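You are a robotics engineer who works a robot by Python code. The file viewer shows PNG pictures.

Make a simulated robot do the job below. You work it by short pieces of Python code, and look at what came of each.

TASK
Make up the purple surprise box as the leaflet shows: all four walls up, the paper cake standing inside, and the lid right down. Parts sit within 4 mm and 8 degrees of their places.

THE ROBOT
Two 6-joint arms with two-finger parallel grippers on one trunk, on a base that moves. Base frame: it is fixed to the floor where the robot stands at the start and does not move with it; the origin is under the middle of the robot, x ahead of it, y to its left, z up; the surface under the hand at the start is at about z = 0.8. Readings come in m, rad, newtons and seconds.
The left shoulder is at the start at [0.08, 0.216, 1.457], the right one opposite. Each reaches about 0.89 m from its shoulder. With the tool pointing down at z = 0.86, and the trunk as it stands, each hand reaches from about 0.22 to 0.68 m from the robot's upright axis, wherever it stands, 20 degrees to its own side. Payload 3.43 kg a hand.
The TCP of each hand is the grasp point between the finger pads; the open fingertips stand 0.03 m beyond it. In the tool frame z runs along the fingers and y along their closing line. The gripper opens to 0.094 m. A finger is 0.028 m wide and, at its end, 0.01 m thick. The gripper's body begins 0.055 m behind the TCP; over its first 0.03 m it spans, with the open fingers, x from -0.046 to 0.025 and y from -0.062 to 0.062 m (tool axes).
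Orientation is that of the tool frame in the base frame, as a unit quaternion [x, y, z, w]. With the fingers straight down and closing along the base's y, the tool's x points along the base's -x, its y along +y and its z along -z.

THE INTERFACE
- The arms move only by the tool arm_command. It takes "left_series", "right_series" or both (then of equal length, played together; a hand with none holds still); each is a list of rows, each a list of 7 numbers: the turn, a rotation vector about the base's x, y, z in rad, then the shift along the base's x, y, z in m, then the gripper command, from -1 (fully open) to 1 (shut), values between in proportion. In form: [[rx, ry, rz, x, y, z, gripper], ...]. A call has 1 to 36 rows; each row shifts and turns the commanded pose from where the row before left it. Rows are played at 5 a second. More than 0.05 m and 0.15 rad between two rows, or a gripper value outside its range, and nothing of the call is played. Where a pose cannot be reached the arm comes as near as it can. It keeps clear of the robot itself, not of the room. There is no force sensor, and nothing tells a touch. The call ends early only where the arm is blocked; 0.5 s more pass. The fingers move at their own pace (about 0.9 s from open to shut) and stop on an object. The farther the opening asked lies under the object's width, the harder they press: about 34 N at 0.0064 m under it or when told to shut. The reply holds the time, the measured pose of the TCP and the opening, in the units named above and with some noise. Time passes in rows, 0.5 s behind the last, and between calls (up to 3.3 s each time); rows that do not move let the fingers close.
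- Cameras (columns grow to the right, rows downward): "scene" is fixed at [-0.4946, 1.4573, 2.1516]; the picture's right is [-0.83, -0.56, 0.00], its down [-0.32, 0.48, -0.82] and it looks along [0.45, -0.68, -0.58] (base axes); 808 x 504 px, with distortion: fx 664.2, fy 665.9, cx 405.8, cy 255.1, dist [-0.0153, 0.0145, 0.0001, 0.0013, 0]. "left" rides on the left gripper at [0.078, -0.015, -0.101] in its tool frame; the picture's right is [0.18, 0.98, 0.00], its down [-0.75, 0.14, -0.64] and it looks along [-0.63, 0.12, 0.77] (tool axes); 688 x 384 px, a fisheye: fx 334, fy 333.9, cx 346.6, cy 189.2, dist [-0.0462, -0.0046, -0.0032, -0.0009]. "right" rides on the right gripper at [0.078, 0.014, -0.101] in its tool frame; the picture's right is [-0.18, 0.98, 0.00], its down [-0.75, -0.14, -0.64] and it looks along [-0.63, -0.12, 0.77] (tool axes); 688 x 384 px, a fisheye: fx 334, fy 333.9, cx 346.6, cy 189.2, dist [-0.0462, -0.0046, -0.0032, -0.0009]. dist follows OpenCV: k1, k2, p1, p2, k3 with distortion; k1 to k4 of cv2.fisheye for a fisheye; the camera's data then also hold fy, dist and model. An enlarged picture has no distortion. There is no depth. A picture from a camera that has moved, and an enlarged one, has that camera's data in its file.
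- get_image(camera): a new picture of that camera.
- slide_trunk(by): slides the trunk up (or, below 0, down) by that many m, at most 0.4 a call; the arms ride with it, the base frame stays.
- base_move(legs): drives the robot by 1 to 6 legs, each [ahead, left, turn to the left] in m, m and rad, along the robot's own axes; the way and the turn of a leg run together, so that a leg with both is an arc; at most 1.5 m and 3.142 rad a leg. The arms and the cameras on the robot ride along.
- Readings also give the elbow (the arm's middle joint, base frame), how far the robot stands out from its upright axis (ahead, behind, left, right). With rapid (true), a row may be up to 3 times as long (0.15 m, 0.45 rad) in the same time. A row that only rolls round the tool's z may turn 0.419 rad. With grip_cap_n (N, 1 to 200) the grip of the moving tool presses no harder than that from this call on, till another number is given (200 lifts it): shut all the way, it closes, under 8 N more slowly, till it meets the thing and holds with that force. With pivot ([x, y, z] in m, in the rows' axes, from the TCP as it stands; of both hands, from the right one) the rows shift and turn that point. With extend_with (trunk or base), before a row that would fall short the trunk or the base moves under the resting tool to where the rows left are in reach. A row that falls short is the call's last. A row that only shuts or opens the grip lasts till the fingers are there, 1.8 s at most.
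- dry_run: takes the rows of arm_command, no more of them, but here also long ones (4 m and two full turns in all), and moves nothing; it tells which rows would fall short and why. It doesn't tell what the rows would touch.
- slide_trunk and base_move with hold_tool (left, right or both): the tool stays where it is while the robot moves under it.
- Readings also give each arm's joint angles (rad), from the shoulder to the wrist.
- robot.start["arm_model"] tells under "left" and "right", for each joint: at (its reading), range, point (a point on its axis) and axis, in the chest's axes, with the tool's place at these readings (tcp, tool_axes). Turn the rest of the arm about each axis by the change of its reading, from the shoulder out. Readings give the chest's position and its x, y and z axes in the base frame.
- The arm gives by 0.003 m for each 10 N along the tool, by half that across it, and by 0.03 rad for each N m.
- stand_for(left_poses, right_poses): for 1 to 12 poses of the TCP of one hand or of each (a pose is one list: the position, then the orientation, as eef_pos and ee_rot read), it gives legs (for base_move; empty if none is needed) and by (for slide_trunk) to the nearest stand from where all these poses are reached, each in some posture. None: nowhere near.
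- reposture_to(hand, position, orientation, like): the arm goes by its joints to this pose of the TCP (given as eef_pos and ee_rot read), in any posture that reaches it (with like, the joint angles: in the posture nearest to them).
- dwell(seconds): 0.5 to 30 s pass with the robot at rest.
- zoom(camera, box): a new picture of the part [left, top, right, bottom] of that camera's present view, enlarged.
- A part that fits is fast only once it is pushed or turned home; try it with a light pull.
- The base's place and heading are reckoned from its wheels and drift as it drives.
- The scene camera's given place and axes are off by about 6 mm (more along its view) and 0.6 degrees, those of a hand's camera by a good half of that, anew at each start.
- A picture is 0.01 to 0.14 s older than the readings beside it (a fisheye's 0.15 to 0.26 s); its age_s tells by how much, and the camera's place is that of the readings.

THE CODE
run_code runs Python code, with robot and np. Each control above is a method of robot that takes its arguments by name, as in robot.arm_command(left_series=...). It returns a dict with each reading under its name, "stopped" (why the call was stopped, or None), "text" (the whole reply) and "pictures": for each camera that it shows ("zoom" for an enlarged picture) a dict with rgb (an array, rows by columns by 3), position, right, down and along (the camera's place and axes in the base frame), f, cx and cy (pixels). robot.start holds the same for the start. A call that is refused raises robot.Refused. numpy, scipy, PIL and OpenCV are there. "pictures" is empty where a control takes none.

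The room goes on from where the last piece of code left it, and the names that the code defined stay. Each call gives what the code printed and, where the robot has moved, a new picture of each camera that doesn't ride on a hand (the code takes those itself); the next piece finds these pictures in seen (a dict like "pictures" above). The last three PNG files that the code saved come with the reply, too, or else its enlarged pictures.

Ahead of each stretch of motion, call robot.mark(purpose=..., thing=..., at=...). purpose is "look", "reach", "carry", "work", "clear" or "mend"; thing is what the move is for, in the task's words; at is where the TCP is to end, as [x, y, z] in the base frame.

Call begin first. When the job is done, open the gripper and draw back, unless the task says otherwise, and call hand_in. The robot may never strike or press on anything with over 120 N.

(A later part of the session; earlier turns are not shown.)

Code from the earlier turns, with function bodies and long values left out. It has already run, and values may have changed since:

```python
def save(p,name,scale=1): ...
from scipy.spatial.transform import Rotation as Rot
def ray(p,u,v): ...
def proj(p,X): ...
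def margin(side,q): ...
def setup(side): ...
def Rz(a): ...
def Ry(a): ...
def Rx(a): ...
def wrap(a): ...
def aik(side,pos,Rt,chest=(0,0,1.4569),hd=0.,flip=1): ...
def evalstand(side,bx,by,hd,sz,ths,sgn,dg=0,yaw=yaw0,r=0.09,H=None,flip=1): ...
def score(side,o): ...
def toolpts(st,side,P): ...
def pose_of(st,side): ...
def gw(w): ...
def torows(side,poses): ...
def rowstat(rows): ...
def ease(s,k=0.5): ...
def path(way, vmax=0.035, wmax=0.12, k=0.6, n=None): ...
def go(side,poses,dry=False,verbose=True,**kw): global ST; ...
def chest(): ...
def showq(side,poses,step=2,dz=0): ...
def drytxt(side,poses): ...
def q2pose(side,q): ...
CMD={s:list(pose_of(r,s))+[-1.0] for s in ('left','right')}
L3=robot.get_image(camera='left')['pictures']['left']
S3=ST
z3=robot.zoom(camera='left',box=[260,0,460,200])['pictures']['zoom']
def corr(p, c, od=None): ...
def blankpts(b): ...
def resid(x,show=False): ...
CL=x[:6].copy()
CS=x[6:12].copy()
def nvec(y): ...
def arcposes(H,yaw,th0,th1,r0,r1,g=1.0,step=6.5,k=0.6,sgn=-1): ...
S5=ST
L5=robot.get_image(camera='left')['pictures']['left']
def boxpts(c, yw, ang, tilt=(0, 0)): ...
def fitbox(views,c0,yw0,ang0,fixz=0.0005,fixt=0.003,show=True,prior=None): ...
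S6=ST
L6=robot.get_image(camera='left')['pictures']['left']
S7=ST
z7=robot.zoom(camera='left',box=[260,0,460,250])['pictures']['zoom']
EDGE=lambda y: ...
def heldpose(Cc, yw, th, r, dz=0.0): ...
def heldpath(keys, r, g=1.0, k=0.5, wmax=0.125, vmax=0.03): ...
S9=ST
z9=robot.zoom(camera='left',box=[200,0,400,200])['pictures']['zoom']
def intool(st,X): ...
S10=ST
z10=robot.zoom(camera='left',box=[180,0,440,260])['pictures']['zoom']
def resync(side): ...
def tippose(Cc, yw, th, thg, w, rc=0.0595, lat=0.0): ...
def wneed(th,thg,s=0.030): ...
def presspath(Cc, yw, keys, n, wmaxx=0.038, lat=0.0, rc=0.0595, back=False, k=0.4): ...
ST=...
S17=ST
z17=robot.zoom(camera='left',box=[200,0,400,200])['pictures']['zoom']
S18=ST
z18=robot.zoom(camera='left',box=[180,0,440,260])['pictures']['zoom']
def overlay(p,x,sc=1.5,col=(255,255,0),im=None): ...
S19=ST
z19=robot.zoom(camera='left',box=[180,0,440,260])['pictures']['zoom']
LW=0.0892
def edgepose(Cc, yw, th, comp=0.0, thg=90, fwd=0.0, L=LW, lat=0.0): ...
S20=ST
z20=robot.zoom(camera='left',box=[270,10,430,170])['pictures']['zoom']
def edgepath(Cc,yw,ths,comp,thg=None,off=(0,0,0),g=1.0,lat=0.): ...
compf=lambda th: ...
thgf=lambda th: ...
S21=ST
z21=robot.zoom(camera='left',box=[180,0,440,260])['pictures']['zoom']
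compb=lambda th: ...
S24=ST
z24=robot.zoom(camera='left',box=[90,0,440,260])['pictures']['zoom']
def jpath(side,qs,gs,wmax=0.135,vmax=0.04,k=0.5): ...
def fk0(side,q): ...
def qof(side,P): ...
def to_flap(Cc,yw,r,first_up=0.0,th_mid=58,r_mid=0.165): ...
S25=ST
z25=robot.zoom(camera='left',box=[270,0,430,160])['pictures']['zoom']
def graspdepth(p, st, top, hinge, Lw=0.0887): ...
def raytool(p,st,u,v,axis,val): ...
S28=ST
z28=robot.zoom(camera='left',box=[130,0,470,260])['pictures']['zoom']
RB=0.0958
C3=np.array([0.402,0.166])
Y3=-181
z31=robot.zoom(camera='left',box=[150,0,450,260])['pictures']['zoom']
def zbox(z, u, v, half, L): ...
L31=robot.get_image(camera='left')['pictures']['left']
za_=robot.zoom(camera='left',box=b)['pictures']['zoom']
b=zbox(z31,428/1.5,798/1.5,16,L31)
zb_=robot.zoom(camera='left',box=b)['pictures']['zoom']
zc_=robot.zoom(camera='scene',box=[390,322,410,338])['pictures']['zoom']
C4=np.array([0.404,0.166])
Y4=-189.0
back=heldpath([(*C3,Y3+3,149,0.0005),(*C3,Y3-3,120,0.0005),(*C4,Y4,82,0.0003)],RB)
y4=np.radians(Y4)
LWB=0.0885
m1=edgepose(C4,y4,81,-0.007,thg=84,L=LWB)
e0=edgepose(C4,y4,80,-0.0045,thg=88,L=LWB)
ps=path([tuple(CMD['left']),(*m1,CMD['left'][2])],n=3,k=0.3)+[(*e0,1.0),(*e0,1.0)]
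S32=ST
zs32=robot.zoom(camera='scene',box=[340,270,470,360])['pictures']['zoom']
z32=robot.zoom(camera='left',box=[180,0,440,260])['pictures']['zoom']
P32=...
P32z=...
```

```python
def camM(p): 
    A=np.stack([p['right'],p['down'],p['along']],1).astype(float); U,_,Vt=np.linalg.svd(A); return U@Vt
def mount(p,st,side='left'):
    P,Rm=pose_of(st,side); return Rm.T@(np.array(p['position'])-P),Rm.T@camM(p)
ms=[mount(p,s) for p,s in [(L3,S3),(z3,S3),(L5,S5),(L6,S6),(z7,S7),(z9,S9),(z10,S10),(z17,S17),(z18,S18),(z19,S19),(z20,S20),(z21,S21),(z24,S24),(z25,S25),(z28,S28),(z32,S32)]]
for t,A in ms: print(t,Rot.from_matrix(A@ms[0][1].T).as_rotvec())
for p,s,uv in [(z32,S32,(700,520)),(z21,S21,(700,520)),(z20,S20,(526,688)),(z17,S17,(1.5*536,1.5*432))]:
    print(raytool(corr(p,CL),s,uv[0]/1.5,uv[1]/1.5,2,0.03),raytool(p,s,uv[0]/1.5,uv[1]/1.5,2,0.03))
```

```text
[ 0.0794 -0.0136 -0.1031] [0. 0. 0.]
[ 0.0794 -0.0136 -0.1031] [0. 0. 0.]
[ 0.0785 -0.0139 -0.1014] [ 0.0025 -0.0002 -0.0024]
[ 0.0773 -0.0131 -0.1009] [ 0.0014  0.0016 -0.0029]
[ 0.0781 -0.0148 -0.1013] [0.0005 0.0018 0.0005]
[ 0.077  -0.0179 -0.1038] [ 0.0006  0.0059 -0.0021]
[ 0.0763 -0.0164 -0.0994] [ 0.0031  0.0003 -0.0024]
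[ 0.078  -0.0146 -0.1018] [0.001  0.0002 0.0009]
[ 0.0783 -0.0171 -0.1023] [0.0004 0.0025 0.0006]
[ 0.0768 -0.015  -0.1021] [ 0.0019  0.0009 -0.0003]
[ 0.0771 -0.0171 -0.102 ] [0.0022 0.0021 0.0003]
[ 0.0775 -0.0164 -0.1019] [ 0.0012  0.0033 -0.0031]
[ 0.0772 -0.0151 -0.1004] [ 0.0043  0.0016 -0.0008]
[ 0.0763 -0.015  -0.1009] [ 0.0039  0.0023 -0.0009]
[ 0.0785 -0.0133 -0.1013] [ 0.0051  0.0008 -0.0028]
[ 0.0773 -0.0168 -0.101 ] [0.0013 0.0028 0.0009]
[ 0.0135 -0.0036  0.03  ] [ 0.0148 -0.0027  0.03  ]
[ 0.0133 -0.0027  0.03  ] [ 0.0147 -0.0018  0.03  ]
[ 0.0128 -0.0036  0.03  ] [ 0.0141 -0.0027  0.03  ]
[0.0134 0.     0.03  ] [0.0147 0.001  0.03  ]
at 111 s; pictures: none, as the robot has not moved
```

```python
MT=np.mean([m[0] for m in ms[1:]],0); MR=Rot.from_matrix(np.array([m[1] for m in ms[1:]])).mean().as_matrix()
def toolcam(p):
    q=dict(p); q.update(position=MT,right=MR[:,0],down=MR[:,1],along=MR[:,2]); return corr(q,CL)
def rayT(p,u,v,axis,val):
    o,d=ray(toolcam(p),u,v); return o+d*(val-o[axis])/d[axis]
print(rayT(z32,700/1.5,520/1.5,2,0.03),rayT(z32,729/1.5,520/1.5,2,0.0355))
CB2=np.array([0.402,0.1633]); yb2=np.radians(-189.05)
def edgepath(Cc,yw,ths,comp,thg=None,off=(0,0,0),g=1.0,lat=0.,L=LW):
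    out=[]
    for th in ths:
        p,Rm=edgepose(Cc,yw,th,comp(th),90 if thg is None else thg(th),lat=lat,L=L); out.append((p+np.array(off),Rm,g))
    return out
compf=lambda th: np.interp(th,[76.7,90,115,140,170],[0.002,0.0032,0.0035,0.003,0.003])
thgf=lambda th: np.interp(th,[76,90],[88,90])
off=(0.002,0.0,0)
ps=edgepath(CB2,yb2,[76.7],lambda t:-0.003,thgf,off,L=LWB)+edgepath(CB2,yb2,[76.7,79,84,91,99,108,117,126,135,144,152,159,164,166],compf,thgf,off,L=LWB)
print(ps[0][0]-CMD['left'][0],ps[-1][0])
robot.mark(purpose='work',thing='third wall of the purple surprise box (roll it nearly flat by its top edge)',at=[float(x) for x in ps[-1][0]])
o=go('left',ps[:7]); 
z33a=robot.zoom(camera='left',box=[180,0,440,260])['pictures']['zoom']; save(z33a,'c.png')
# go on only if the edge is still under the fingertips (purple just above them on the hinge side)
im=np.asarray(z33a['rgb']).astype(int); px=im[330:338,485:500].mean((0,1)); print(px)
if px[2]>px[1]+15: o=go('left',ps[7:])
S33=ST
zs33=robot.zoom(camera='scene',box=[340,270,470,360])['pictures']['zoom']; save(zs33,'a.png')
z33=robot.zoom(camera='left',box=[260,0,600,300])['pictures']['zoom']; save(z33,'b.png',1.5)
```

```text
[ 0.0133 -0.002   0.03  ] [0.0114 0.0025 0.0355]
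[ 0.0048 -0.0035 -0.0025] [0.3665 0.1693 0.8521]
(7, np.float64(0.015), np.float64(0.0133)) stopped: None pos [0.4209 0.1594 0.9149] err [-0.0016 -0.001   0.003 ] [ 0.0024 -0.0059 -0.0006] w 0.0003 q [0.571, 0.293, 0.0, 1.546, 0.002, -1.834, -2.3] chest [-0.0444, -0.3039, 1.4064]
[69.675  49.875  96.3417]
(8, np.float64(0.0), np.float64(0.0134)) stopped: None pos [0.3648 0.1672 0.8522] err [-0.0017 -0.0021  0.0001] [ 0.0011 -0.0043 -0.0006] w 0.0003 q [0.661, 0.161, 0.0, 1.534, 0.002, -1.691, -2.391] chest [-0.0419, -0.3029, 1.4071]
at 114 s; pictures: scene, c.png, a.png, b.png
```

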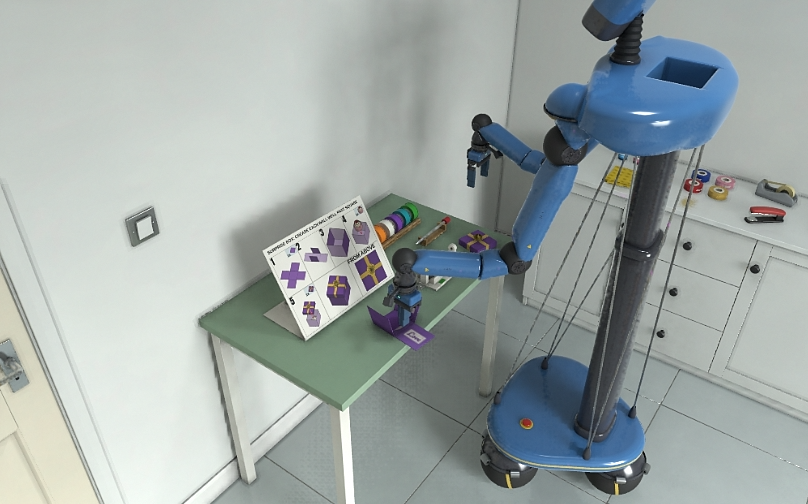

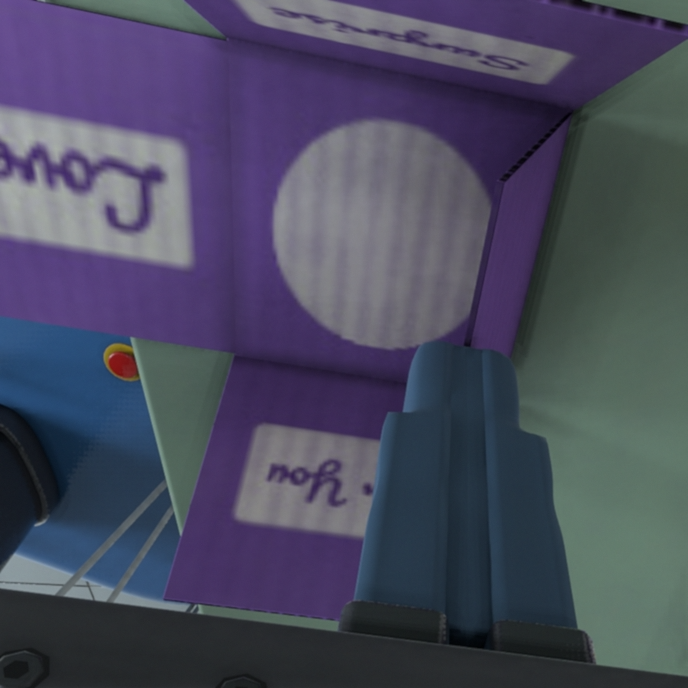

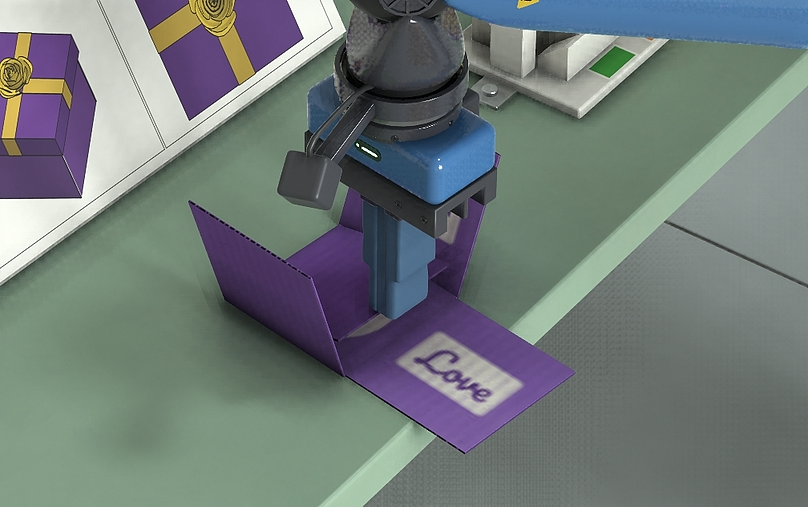

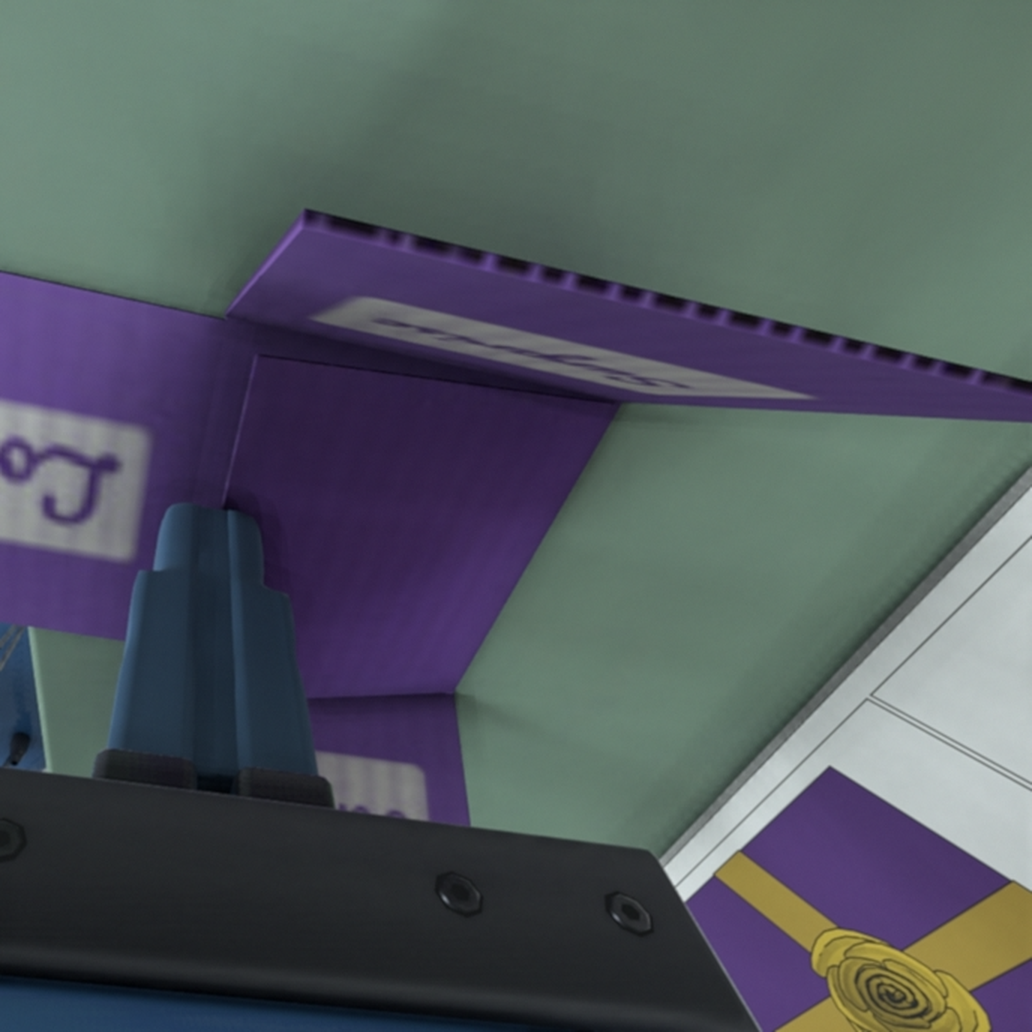

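```python
CB3=CB2+np.array([0.005,-0.0005])
compb=lambda th: np.interp(th,[80,88,97,115,140,166],[-0.003,0.0,0.0012,0.002,0.001,0.0])
ps=edgepath(CB3,yb2,[162,154,145,135,125,115,106,98,92,88],compb,off=(0.0,0,0),L=LWB)
ps.append((ps[-1][0]+[0,0,0.009],ps[-1][1],1.0))
robot.mark(purpose='clear',thing='third wall of the purple surprise box',at=[float(x) for x in ps[-1][0]])
o=go('left',ps); S34=ST
zs34=robot.zoom(camera='scene',box=[340,270,470,360])['pictures']['zoom']; save(zs34,'a.png')
z34=robot.zoom(camera='left',box=[180,0,440,260])['pictures']['zoom']; save(z34,'b.png',1.5)
```

```text
(11, np.float64(0.0), np.float64(0.0152)) stopped: None pos [0.4523 0.1523 0.9289] err [-0.0022 -0.0029  0.0007] [ 0.0011 -0.0043 -0.0006] w 0.0003 q [0.522, 0.363, 0.0, 1.489, 0.0, -1.847, -2.251] chest [-0.0421, -0.3031, 1.4071]
at 117 s; pictures: scene, a.png, b.png
```

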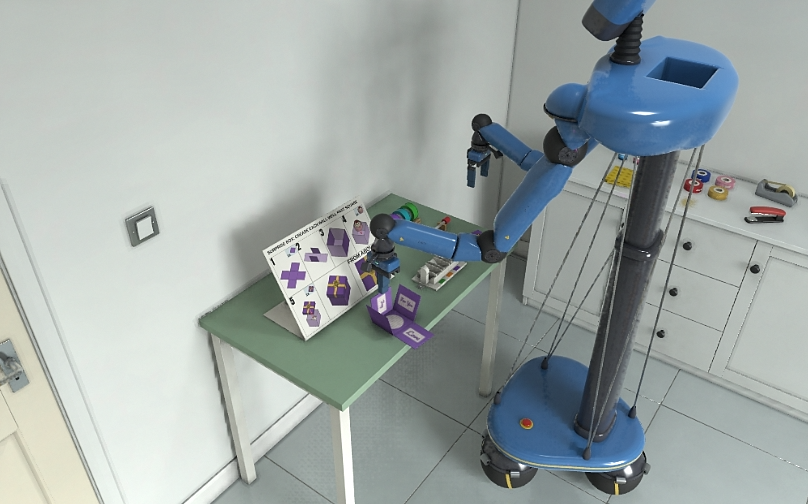

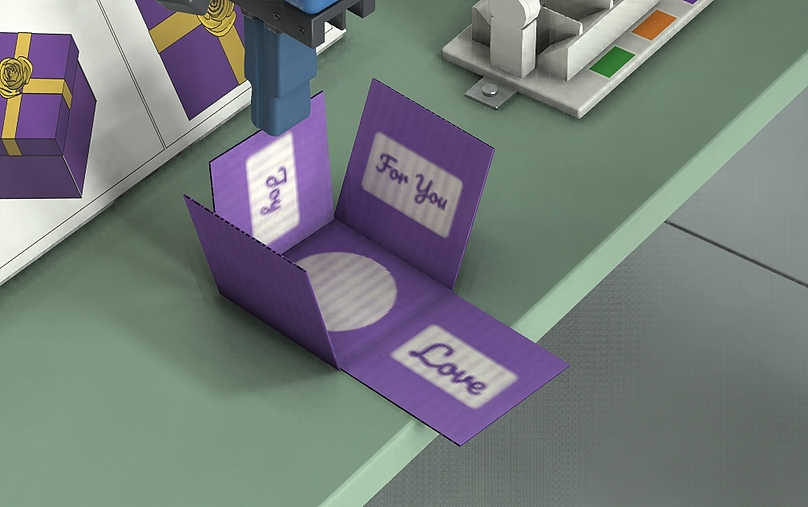

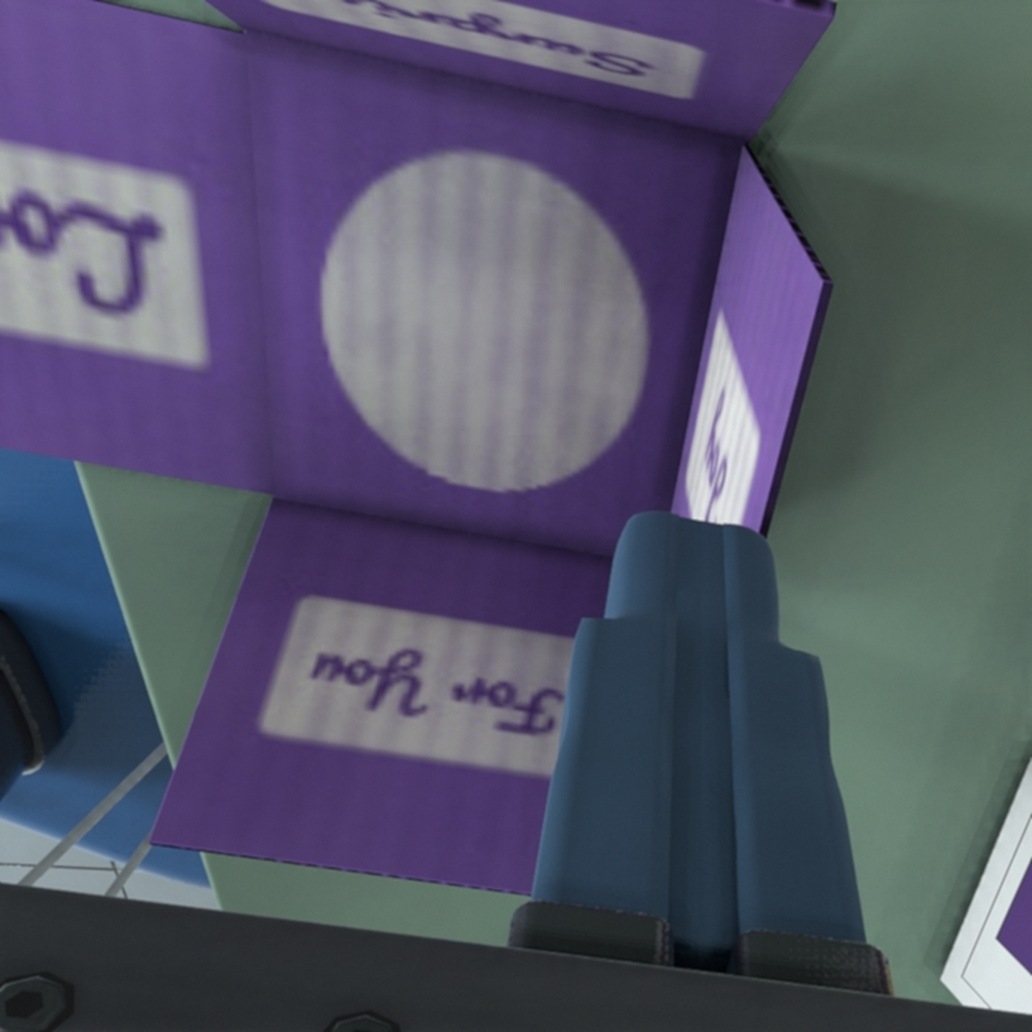

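```python
P34=dict(c_near_left=(220,293),c_near_right=(340,369),c_far_right=(453,289),c_far_left=(334,218),Lo2=(460,445),Lo1=(570,366),Jo1=(210,163),Jo2=(323,91),Su1=(305,271),Su2=(185,195),FY1=(373,78),FY2=(494,149))
P34z={k:(u/1.5,v/1.5) for k,(u,v) in dict(c_near_left=(744,143),Jo1=(824,280),c_far_right=(273,496),FY2=(150,843),c_near_right=(244,31),Su2=(835,4)).items()}
x34s=fitbox([(corr(zs34,CS),P34)],C4,np.radians(-99),[74,69,85,0])
x34h=fitbox([(corr(z34,CL),P34z)],C4,np.radians(-99),[74,69,85,0],fixz=0.002)
```

```text
{'c_near_left': ((1.5), (-0.9)), 'c_near_right': ((0.5), (0.2)), 'c_far_right': ((-1.0), (2.7)), 'c_far_left': ((-0.7), (0.4)), 'Lo2': ((0.2), (1.6)), 'Lo1': ((1.2), (-0.8)), 'Jo1': ((-0.8), (-0.0)), 'Jo2': ((0.8), (-0.1)), 'Su1': ((0.3), (-0.2)), 'Su2': ((-1.7), (-1.2)), 'FY1': ((-0.4), (-0.9)), 'FY2': ((-0.0), (-1.2))}
centre [0.4119 0.1593 0.801 ] yaw -99.63 walls Su FY Jo Lo [73.  68.9 85.5  0.1] tilt [ 0.   -0.01]
{'c_near_left': ((1.8), (0.7)), 'Jo1': ((0.0), (-0.2)), 'c_far_right': ((-0.3), (-1.5)), 'FY2': ((0.2), (-0.1)), 'c_near_right': ((-1.2), (1.0)), 'Su2': ((-0.4), (-0.1))}
centre [0.4082 0.1581 0.8016] yaw -99.67 walls Su FY Jo Lo [72.5 68.3 86.   0. ] tilt [-0.04 -0.01]
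at 117 s; pictures: none, as the robot has not moved
```

```python
CD=np.array([0.4098,0.1592]); yd=np.radians(-9.65)
ps=to_flap(CD,yd,0.0945,first_up=0.008); print(rowstat(torows('left',ps))); showq('left',ps,4); t=drytxt('left',ps[:36]); print(t)
assert 'every row' in t
robot.mark(purpose='reach',thing='fourth wall of the purple surprise box',at=[float(x) for x in ps[-1][0]])
ps.append((ps[-1][0],ps[-1][1],1.0))
o=go('left',ps); S35=ST
zs35=robot.zoom(camera='scene',box=[340,270,470,360])['pictures']['zoom']; save(zs35,'a.png')
z35=robot.zoom(camera='left',box=[270,0,430,160])['pictures']['zoom']; save(z35,'b.png',1.2)
Hh=np.array([*CD,0.8007])-0.045*nvec(yd); print('hinge in tool',intool(S35,Hh))
```

```text
(35, np.float64(0.13), np.float64(0.0219))
[0.4489 0.1573 0.9393] tip [0.4493 0.1575 0.9093] [ 0.5353  0.3607  0.      1.5243  0.0006 -1.8712 -2.2581] 0.544
[0.3814 0.1769 0.943 ] tip [0.3868 0.1767 0.9135] [ 0.712   0.1722  0.      1.7935  0.1278 -1.8298 -1.9476] 0.484
[0.3259 0.175  0.9333] tip [0.3351 0.1732 0.9048] [ 0.8828  0.0259  0.      1.9201  0.2872 -1.7824 -1.5802] 0.452
[0.289  0.1741 0.9343] tip [0.3025 0.1714 0.9077] [ 1.0526 -0.0716  0.      1.9893  0.4594 -1.7384 -1.2194] 0.434
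[0.2673 0.1948 0.9418] tip [0.2855 0.192  0.9181] [ 1.2328 -0.0866  0.      1.9638  0.6555 -1.7031 -0.8787] 0.441
[0.2438 0.2075 0.9207] tip [0.2657 0.2037 0.9006] [ 1.3958 -0.0848  0.      1.8176  0.8444 -1.6765 -0.5853] 0.478
[0.2237 0.2062 0.8867] tip [0.2493 0.202  0.8717] [ 1.5341 -0.0812  0.      1.5997  1.0372 -1.6557 -0.3452] 0.528
[0.2279 0.1838 0.8236] tip [0.257  0.1786 0.8184] [ 1.596   0.0289  0.      1.0332  1.3188 -1.6604 -0.4424] 0.628
[0.2565 0.1853 0.8013] tip [0.2861 0.1802 0.8011] [ 1.5138  0.2503  0.      0.4705  1.4826 -1.6411 -0.8534] 0.679
[0.2723 0.1826 0.8007] tip [0.3018 0.1776 0.8007] [ 1.4618  0.257   0.      0.4499  1.5247 -1.6102 -0.8648] 0.679
every row is in reach
(36, np.float64(0.13), np.float64(0.0219)) stopped: None pos [0.2709 0.1821 0.8008] err [-0.0014 -0.0005  0.0001] [ 0.0009 -0.0011  0.0012] w 0.0003 q [1.463, 0.239, 0.0, 0.485, 1.527, -1.611, -0.846] chest [-0.042, -0.3029, 1.4071]
hinge in tool [-0.0006  0.0002  0.0958]
at 125 s; pictures: scene, a.png, b.png
```

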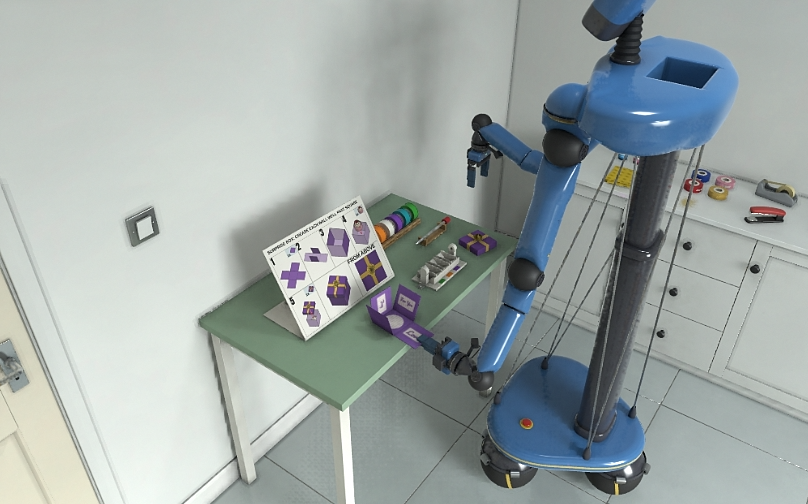

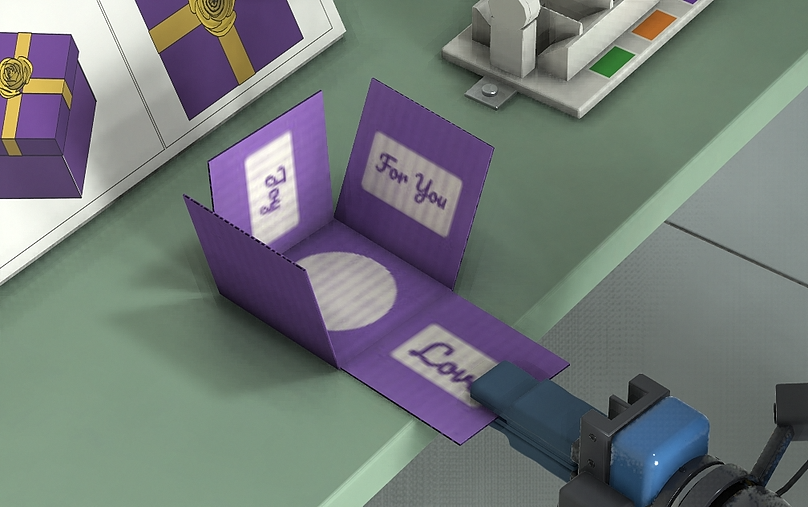

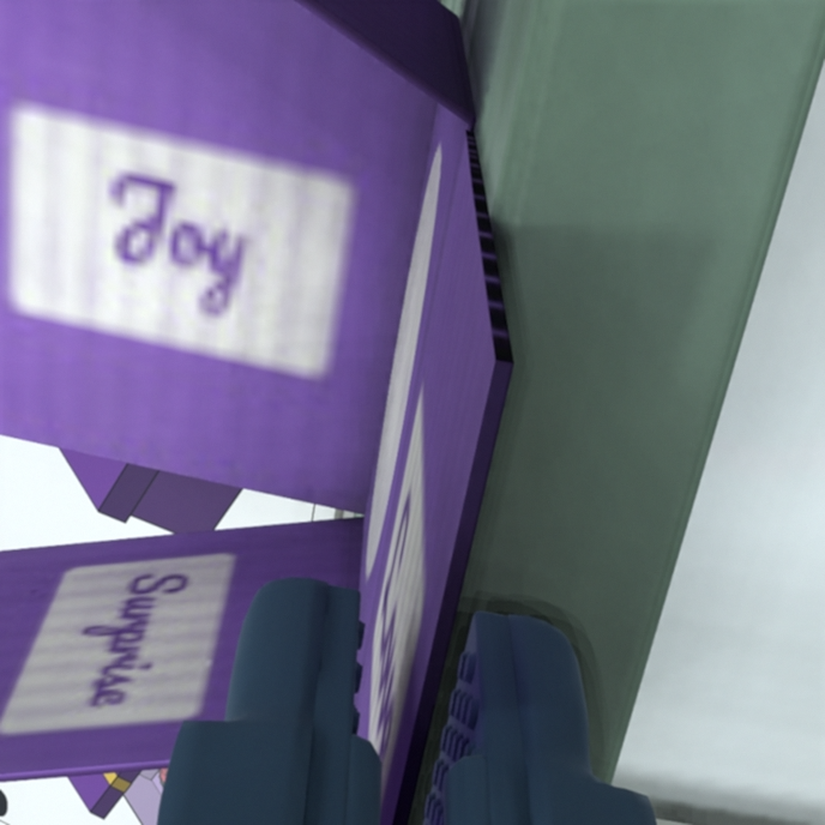

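```python
import inspect
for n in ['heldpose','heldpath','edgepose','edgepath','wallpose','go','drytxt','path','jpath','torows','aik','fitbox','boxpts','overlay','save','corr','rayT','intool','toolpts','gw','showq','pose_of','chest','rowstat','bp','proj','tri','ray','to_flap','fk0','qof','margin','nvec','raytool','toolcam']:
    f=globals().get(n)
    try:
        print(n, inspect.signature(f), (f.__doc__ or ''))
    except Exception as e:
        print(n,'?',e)
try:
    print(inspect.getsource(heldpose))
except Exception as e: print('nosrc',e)
print(CMD)
print({k:v for k,v in ST.items() if k not in ('text','pictures')})
p=robot.get_image(camera='scene'); z=robot.zoom(camera='scene',box=[300,230,520,380]); l=robot.get_image(camera='left')
save(p['pictures']['scene'],'a.png') if False else None
from PIL import Image
Image.fromarray(p['pictures']['scene']['rgb']).save('a.png'); Image.fromarray(z['pictures']['zoom']['rgb']).save('b.png'); Image.fromarray(l['pictures']['left']['rgb']).save('c.png')
```

```text
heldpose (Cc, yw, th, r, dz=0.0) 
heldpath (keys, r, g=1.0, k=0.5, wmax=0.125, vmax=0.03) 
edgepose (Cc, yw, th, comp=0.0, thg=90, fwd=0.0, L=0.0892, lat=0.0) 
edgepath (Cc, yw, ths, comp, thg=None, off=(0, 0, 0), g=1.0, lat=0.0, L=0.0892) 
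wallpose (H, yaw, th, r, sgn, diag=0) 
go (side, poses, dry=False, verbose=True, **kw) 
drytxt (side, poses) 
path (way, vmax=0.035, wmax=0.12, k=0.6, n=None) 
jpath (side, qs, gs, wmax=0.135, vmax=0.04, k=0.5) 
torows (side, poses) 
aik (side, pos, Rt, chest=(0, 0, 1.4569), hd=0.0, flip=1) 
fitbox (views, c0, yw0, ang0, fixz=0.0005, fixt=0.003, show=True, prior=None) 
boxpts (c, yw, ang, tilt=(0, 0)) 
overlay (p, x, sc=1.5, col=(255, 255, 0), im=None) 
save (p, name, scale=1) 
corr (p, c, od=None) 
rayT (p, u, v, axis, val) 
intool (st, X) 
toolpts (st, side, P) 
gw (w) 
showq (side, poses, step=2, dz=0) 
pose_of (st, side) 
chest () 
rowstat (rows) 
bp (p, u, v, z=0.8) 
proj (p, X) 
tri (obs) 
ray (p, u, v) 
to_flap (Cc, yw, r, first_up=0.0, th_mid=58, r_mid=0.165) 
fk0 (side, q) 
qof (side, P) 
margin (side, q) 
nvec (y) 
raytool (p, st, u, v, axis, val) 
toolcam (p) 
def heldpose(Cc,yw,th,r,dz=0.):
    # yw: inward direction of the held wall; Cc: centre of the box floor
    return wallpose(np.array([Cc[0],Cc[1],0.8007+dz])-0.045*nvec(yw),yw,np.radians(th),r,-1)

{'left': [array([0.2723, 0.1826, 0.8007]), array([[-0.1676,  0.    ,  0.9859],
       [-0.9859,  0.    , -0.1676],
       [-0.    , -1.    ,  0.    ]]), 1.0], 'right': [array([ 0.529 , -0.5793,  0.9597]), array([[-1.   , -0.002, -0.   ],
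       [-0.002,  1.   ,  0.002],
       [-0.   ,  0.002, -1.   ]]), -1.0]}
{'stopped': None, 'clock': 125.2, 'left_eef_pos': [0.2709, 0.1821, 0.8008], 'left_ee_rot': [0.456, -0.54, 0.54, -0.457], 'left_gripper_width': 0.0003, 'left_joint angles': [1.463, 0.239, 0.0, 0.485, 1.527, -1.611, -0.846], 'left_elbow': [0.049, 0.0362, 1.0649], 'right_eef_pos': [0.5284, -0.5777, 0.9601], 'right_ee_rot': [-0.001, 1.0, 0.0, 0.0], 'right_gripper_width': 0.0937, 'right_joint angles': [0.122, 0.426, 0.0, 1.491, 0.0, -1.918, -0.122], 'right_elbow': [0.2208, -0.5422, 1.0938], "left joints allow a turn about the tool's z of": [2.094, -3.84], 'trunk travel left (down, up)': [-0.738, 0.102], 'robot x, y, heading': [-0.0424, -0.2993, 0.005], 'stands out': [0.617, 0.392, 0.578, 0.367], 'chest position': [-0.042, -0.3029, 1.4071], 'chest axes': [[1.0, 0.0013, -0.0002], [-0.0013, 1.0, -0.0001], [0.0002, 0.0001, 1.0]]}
at 125 s; pictures: a.png, b.png, c.png
```

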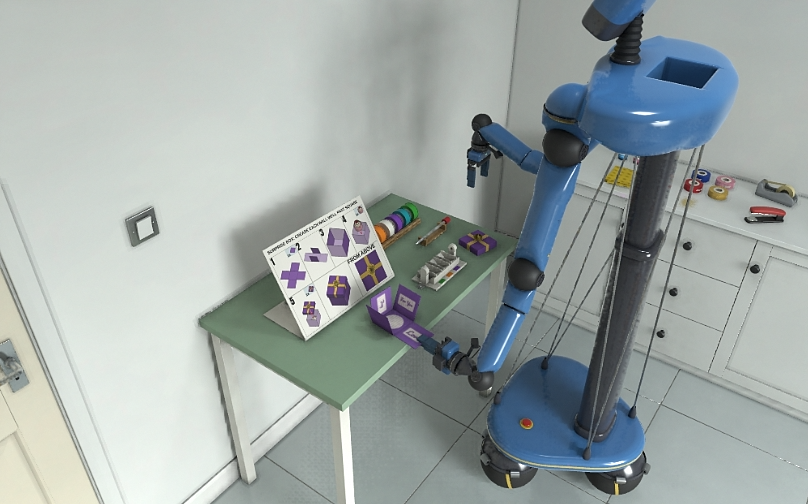

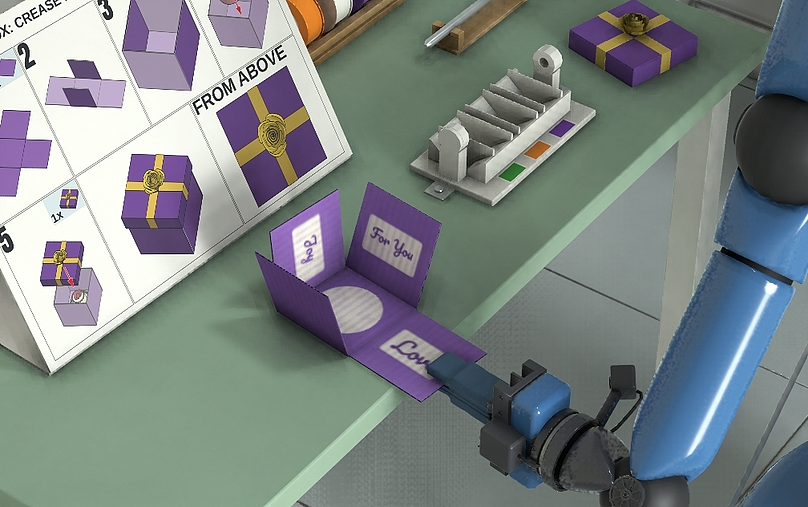

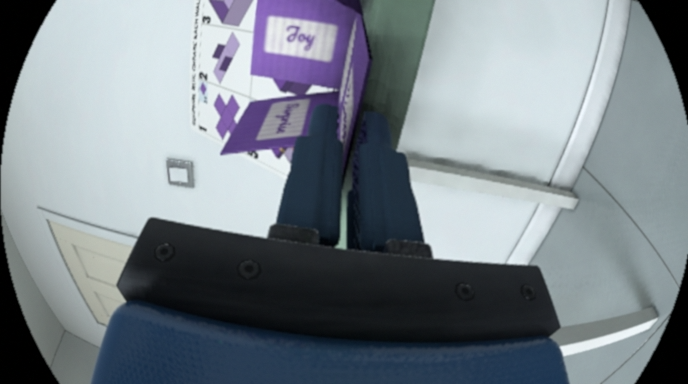

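```python
import linecache
Lq=l['pictures']['left']
for uv in [(313,108),(300,160),(278,226),(386,117),(393,150),(407,156),(425,240)]:
    print(uv,rayT(Lq,*uv,0,0.014))
RD=0.0958
C5=np.array([0.408,0.172]); Y5=-55.0
keys=[(*CD,-9.65,0,0),(*CD,-9.65,45,0.0005),(0.409,0.161,-14,84,0.001),(0.408,0.169,-46,100,0.001),(*C5,Y5,130,0.0005)]
sw=heldpath(keys,RD,k=0.3,wmax=0.138); print(rowstat(torows('left',sw))); print(drytxt('left',sw)); showq('left',sw,3)
for th in (120,124,127,130,133):
    el=np.radians(180-th); Bt=np.array([0.09+0.0885*np.cos(np.radians(85.7))-0.00075,0.0885])
    print(th,'along from tip',round(Bt@[np.cos(el),np.sin(el)]-(RD-0.03),4),'off',round(Bt@[np.sin(el),-np.cos(el)],4))
```

```text
(313, 108) [ 0.014  -0.0183  0.0237]
(300, 160) [ 0.014  -0.0189 -0.0136]
(278, 226) [ 0.014  -0.0212 -0.0426]
(386, 117) [0.014  0.0125 0.0264]
(393, 150) [0.014  0.0127 0.0009]
(407, 156) [ 0.014   0.0176 -0.0015]
(425, 240) [ 0.014   0.0173 -0.0411]
(25, np.float64(0.144), np.float64(0.0127))
every row is in reach
[0.2713 0.1828 0.8082] tip [0.3008 0.1777 0.8059] [ 1.4632  0.1249  0.      0.7671  1.4712 -1.5701 -0.6811] 0.659
[0.2767 0.1818 0.8338] tip [0.3045 0.1771 0.8235] [ 1.4062 -0.0541  0.      1.2906  1.2364 -1.4624 -0.3168] 0.588
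[0.2914 0.1793 0.8606] tip [0.3146 0.1754 0.842 ] [ 1.2546 -0.1193  0.      1.6324  0.902  -1.4202  0.0458] 0.521
[0.3174 0.1761 0.8839] tip [0.3324 0.1734 0.8581] [ 1.0073 -0.0643  0.      1.8047  0.4915 -1.5284  0.4159] 0.481
[0.3497 0.1744 0.8961] tip [0.3546 0.1732 0.8666] [ 0.7661  0.0962  0.      1.7417  0.1423 -1.7444  0.6072] 0.496
[0.3698 0.1831 0.8975] tip [0.3693 0.1834 0.8675] [ 0.6727  0.2139  0.      1.6027 -0.0186 -1.825   0.4345] 0.527
[0.3877 0.1897 0.8962] tip [0.3842 0.1933 0.8666] [ 0.5922  0.272   0.      1.5091 -0.1693 -1.808   0.1424] 0.547
[0.4042 0.176  0.8891] tip [0.3968 0.1856 0.8617] [ 0.4404  0.2982  0.      1.4037 -0.4158 -1.7763  0.1416] 0.568
[0.4175 0.1584 0.8746] tip [0.4064 0.1742 0.8516] [ 0.2921  0.3529  0.      1.1819 -0.6687 -1.7446  0.2694] 0.606
[0.4175 0.1584 0.8746] tip [0.4064 0.1742 0.8516] [ 0.2921  0.3529  0.      1.1819 -0.6687 -1.7446  0.2694] 0.606
120 along from tip 0.0588 off 0.0388
124 along from tip 0.0612 off 0.03
127 along from tip 0.0626 off 0.0233
130 along from tip 0.0636 off 0.0166
133 along from tip 0.0643 off 0.0098
at 125 s; pictures: scene
```

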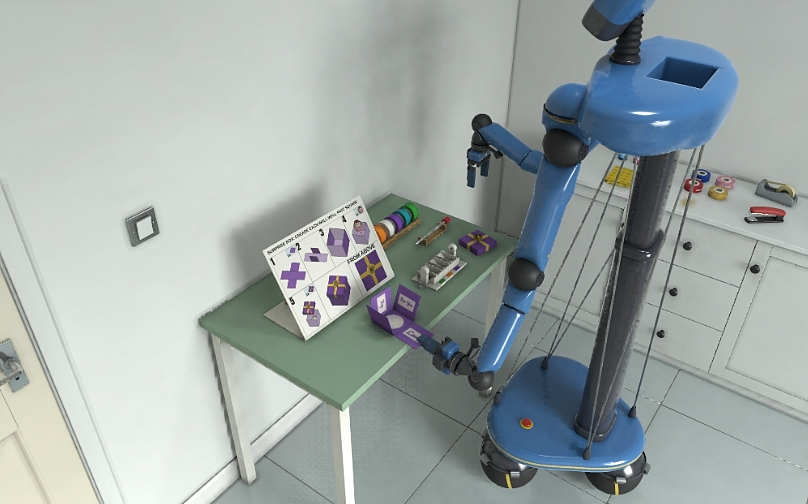

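```python
keys=[(*CD,-9.65,0,0),(*CD,-9.65,45,0.0005),(0.409,0.161,-14,84,0.001),(0.408,0.169,-46,100,0.001),(*C5,Y5,128.5,0.0005)]
sw=heldpath(keys,RD,k=0.3,wmax=0.138)
robot.mark(purpose='work',thing='fourth wall of the purple surprise box (fold up, turn the box, crease well past square)',at=[float(x) for x in sw[-1][0]])
o=go('left',sw); S36=ST
zs36=robot.zoom(camera='scene',box=[340,270,470,360])['pictures']['zoom']; save(zs36,'a.png')
z36=robot.zoom(camera='left',box=[150,0,450,260])['pictures']['zoom']; save(z36,'b.png',1.5)
save(z34,'c.png',1.5)
```

```text
(24, np.float64(0.145), np.float64(0.0131)) stopped: None pos [0.4147 0.1578 0.8779] err [-0.0017 -0.0022  0.0017] [ 0.004   0.0043 -0.0032] w 0.0001 q [0.3, 0.337, 0.0, 1.225, -0.653, -1.751, 0.248] chest [-0.0416, -0.3033, 1.4071]
at 130 s; pictures: scene, a.png, b.png, c.png
```

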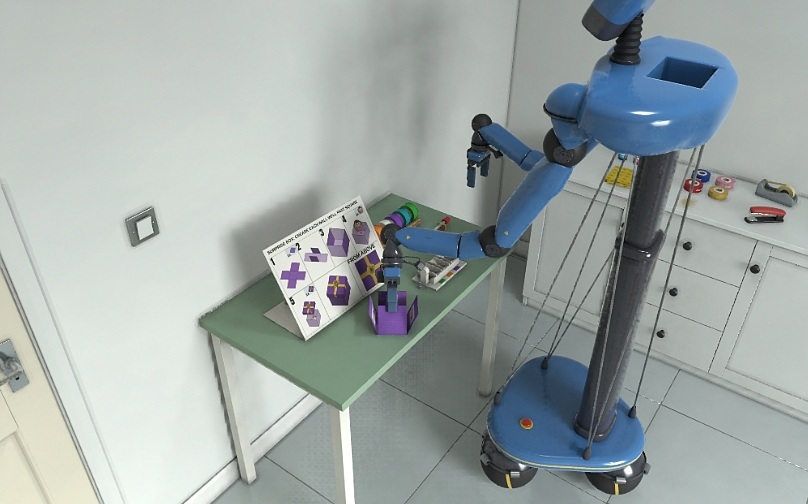

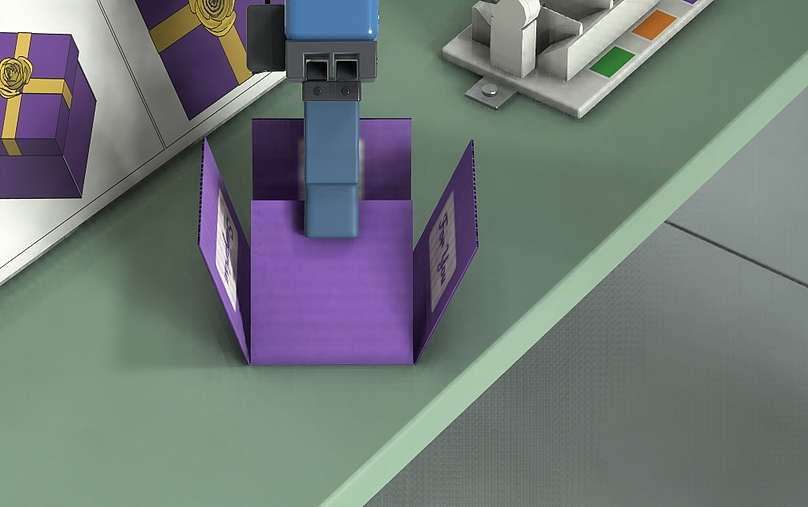

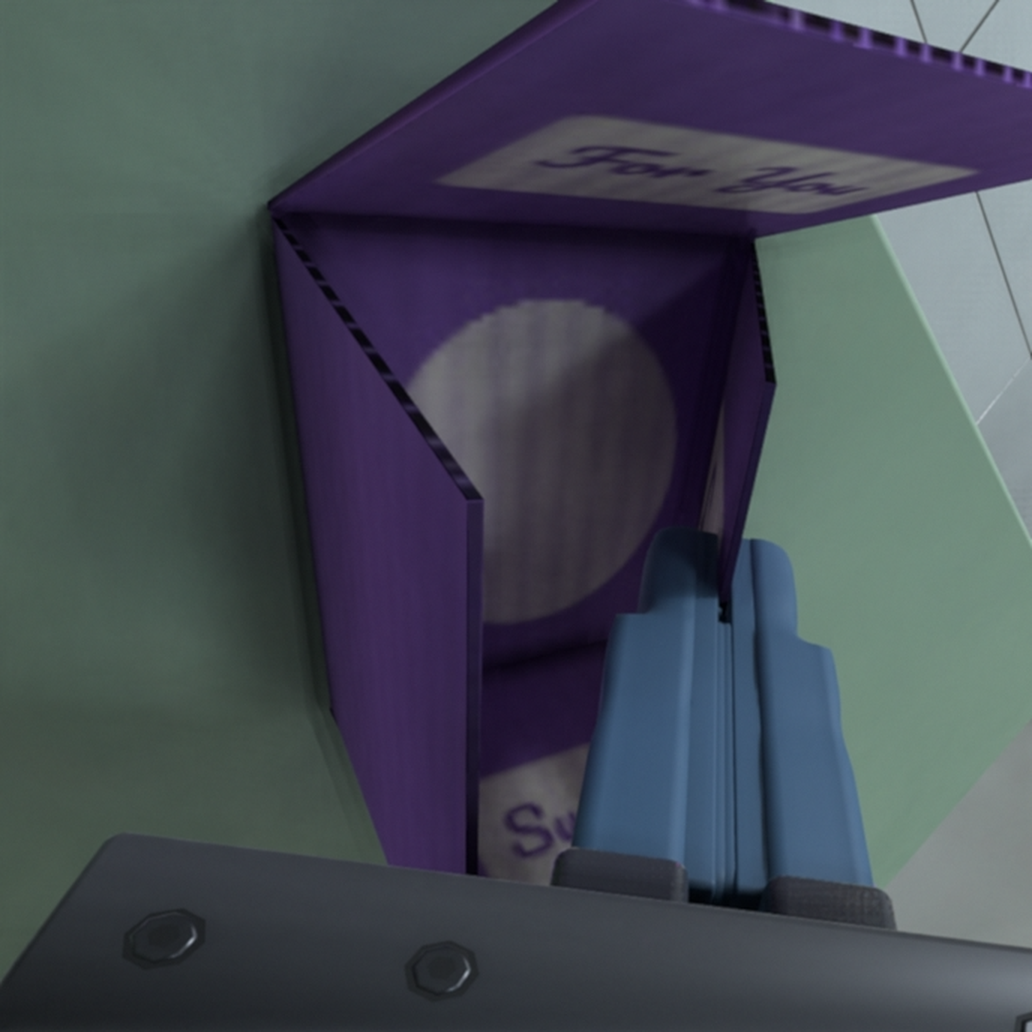

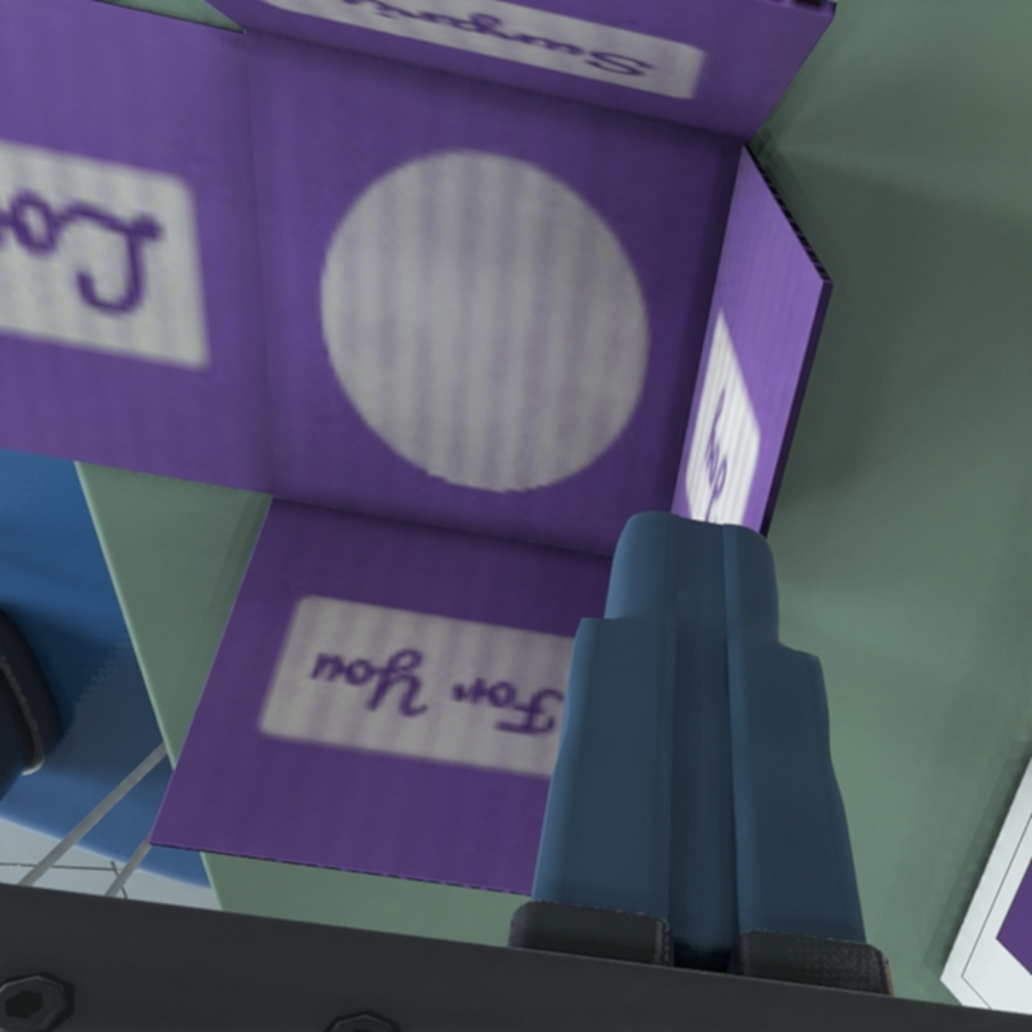

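```python
for uv in [(618,548),(635,514),(672,513),(725,526),(755,530),(772,556),(606,617),(582,620),(778,643),(820,657),(533,900),(862,935)]:
    print(uv,rayT(z34,uv[0]/1.5,uv[1]/1.5,0,0.014))
P36={'Jo2':(476/1.5,500/1.5),'c_far_left':(272/1.5,209/1.5),'Lo1':(772/1.5,383/1.5),'c_far_right':(752/1.5,239/1.5),'c_near_left':(332/1.5,710/1.5)}
P36s={'Su1':(199,243),'Su2':(205,138),'FY1':(473,139),'FY2':(478,246),'Jo1':(253,119),'Jo2':(411,119),'Lo2':(252,201),'Lo1':(411,200),'c_near_right':(249,364),'c_far_right':(415,364)}
yw=np.radians(Y5-90)
B=boxpts(np.r_[C5,0.8007],yw,[73,69,86,128]); 
print({k:proj(corr(zs36,CS),B[k]).round(0).tolist() for k in B})
print({k:(proj(corr(z36,CL),B[k])*1.5).round(0).tolist() for k in B})
```

```text
(618, 548) [ 0.014  -0.0124  0.0173]
(635, 514) [ 0.014  -0.0107  0.0272]
(672, 513) [ 0.014  -0.0059  0.0293]
(725, 526) [0.014  0.0012 0.0281]
(755, 530) [0.014  0.0053 0.0284]
(772, 556) [0.014  0.0072 0.0219]
(606, 617) [ 0.014  -0.0128  0.0011]
(582, 620) [ 0.014  -0.0154 -0.0003]
(778, 643) [0.014  0.0066 0.0013]
(820, 657) [ 0.014   0.0114 -0.0002]
(533, 900) [ 0.014  -0.0158 -0.0421]
(862, 935) [ 0.014   0.0109 -0.0413]
{'c_near_left': [[250.0, 254.0]], 'c_near_right': [[248.0, 364.0]], 'c_far_left': [[408.0, 253.0]], 'c_far_right': [[412.0, 363.0]], 'Su1': [[196.0, 243.0]], 'Su2': [[200.0, 135.0]], 'FY2': [[474.0, 244.0]], 'FY1': [[467.0, 136.0]], 'Jo1': [[248.0, 124.0]], 'Jo2': [[409.0, 123.0]], 'Lo2': [[247.0, 201.0]], 'Lo1': [[411.0, 200.0]]}
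{'c_near_left': [[325.0, 719.0]], 'c_near_right': [[681.0, 622.0]], 'c_far_left': [[256.0, 227.0]], 'c_far_right': [[749.0, 245.0]], 'Su1': [[882.0, 907.0]], 'Su2': [[528.0, 1121.0]], 'FY2': [[1225.0, 147.0]], 'FY1': [[604.0, 17.0]], 'Jo1': [[506.0, 1071.0]], 'Jo2': [[533.0, 515.0]], 'Lo2': [[671.0, 875.0]], 'Lo1': [[777.0, 394.0]]}
at 130 s; pictures: none, as the robot has not moved
```

```python
x36s=fitbox([(corr(zs36,CS),P36s)],C5,yw,[73,69,86,128])
x36h=fitbox([(corr(z36,CL),P36)],C5,yw,[73,69,86,128])
print(np.degrees(x34s[4:8]),np.degrees(x34h[4:8]))
print(P34,P34z)
```

```text
{'Su1': ((0.0), (0.1)), 'Su2': ((-0.7), (-2.8)), 'FY1': ((0.2), (-0.8)), 'FY2': ((0.1), (0.0)), 'Jo1': ((-1.7), (0.2)), 'Jo2': ((1.4), (-0.3)), 'Lo2': ((-1.8), (0.9)), 'Lo1': ((2.4), (1.3)), 'c_near_right': ((1.1), (0.8)), 'c_far_right': ((-0.9), (0.1))}
centre [0.406  0.1722 0.801 ] yaw -145.48 walls Su FY Jo Lo [ 73.4  68.2  82.1 131.4] tilt [-0.03 -0.02]
{'Jo2': ((0.0), (0.1)), 'c_far_left': ((-1.5), (2.8)), 'Lo1': ((0.5), (-2.6)), 'c_far_right': ((3.6), (1.1)), 'c_near_left': ((-1.5), (-0.2))}
centre [0.406  0.1726 0.8006] yaw -145.52 walls Su FY Jo Lo [ 73.   69.   81.5 129.6] tilt [ 0.06 -0.13]
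[73.0247 68.9374 85.5473  0.057 ] [72.5128 68.3078 86.0385  0.    ]
{'c_near_left': (220, 293), 'c_near_right': (340, 369), 'c_far_right': (453, 289), 'c_far_left': (334, 218), 'Lo2': (460, 445), 'Lo1': (570, 366), 'Jo1': (210, 163), 'Jo2': (323, 91), 'Su1': (305, 271), 'Su2': (185, 195), 'FY1': (373, 78), 'FY2': (494, 149)} {'c_near_left': (496.0, 95.33333333333333), 'Jo1': (549.3333333333334, 186.66666666666666), 'c_far_right': (182.0, 330.6666666666667), 'FY2': (100.0, 562.0), 'c_near_right': (162.66666666666666, 20.666666666666668), 'Su2': (556.6666666666666, 2.6666666666666665)}
at 130 s; pictures: none, as the robot has not moved
```

```python
o=go('left',[(*heldpose(C5,np.radians(Y5),t,RD,0.0003),1.0) for t in (131,132.5)])
o=robot.dwell(seconds=10)
z37a=robot.zoom(camera='left',box=[150,0,450,260])['pictures']['zoom']; save(z37a,'c.png')
back=heldpath([(*C5,Y5,132.5,0.0003),(*C5,Y5,72,0.0003)],RD)
robot.mark(purpose='work',thing='fourth wall of the purple surprise box (ease back upright)',at=[float(x) for x in back[-1][0]])
o=go('left',back+[(back[-1][0],back[-1][1],gw(0.036))]); S37=ST
zs37=robot.zoom(camera='scene',box=[340,270,470,360])['pictures']['zoom']; save(zs37,'a.png')
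z37=robot.zoom(camera='left',box=[180,0,480,260])['pictures']['zoom']; save(z37,'b.png',1.5)
```

```text
(2, np.float64(0.044), np.float64(0.0043)) stopped: None pos [0.4185 0.1524 0.8722] err [-0.0008 -0.0034  0.0006] [ 0.0066  0.0019 -0.0049] w 0.0001 q [0.267, 0.361, 0.0, 1.14, -0.71, -1.745, 0.3] chest [-0.0421, -0.3034, 1.4071]
(12, np.float64(0.12), np.float64(0.0115)) stopped: None pos [0.3632 0.232  0.8923] err [-0.002  -0.0011  0.0002] [-0.0026 -0.0035 -0.0037] w 0.036 q [0.908, 0.326, 0.0, 1.396, 0.312, -1.805, -0.241] chest [-0.0417, -0.3032, 1.4071]
at 144 s; pictures: scene, c.png, a.png, b.png
```

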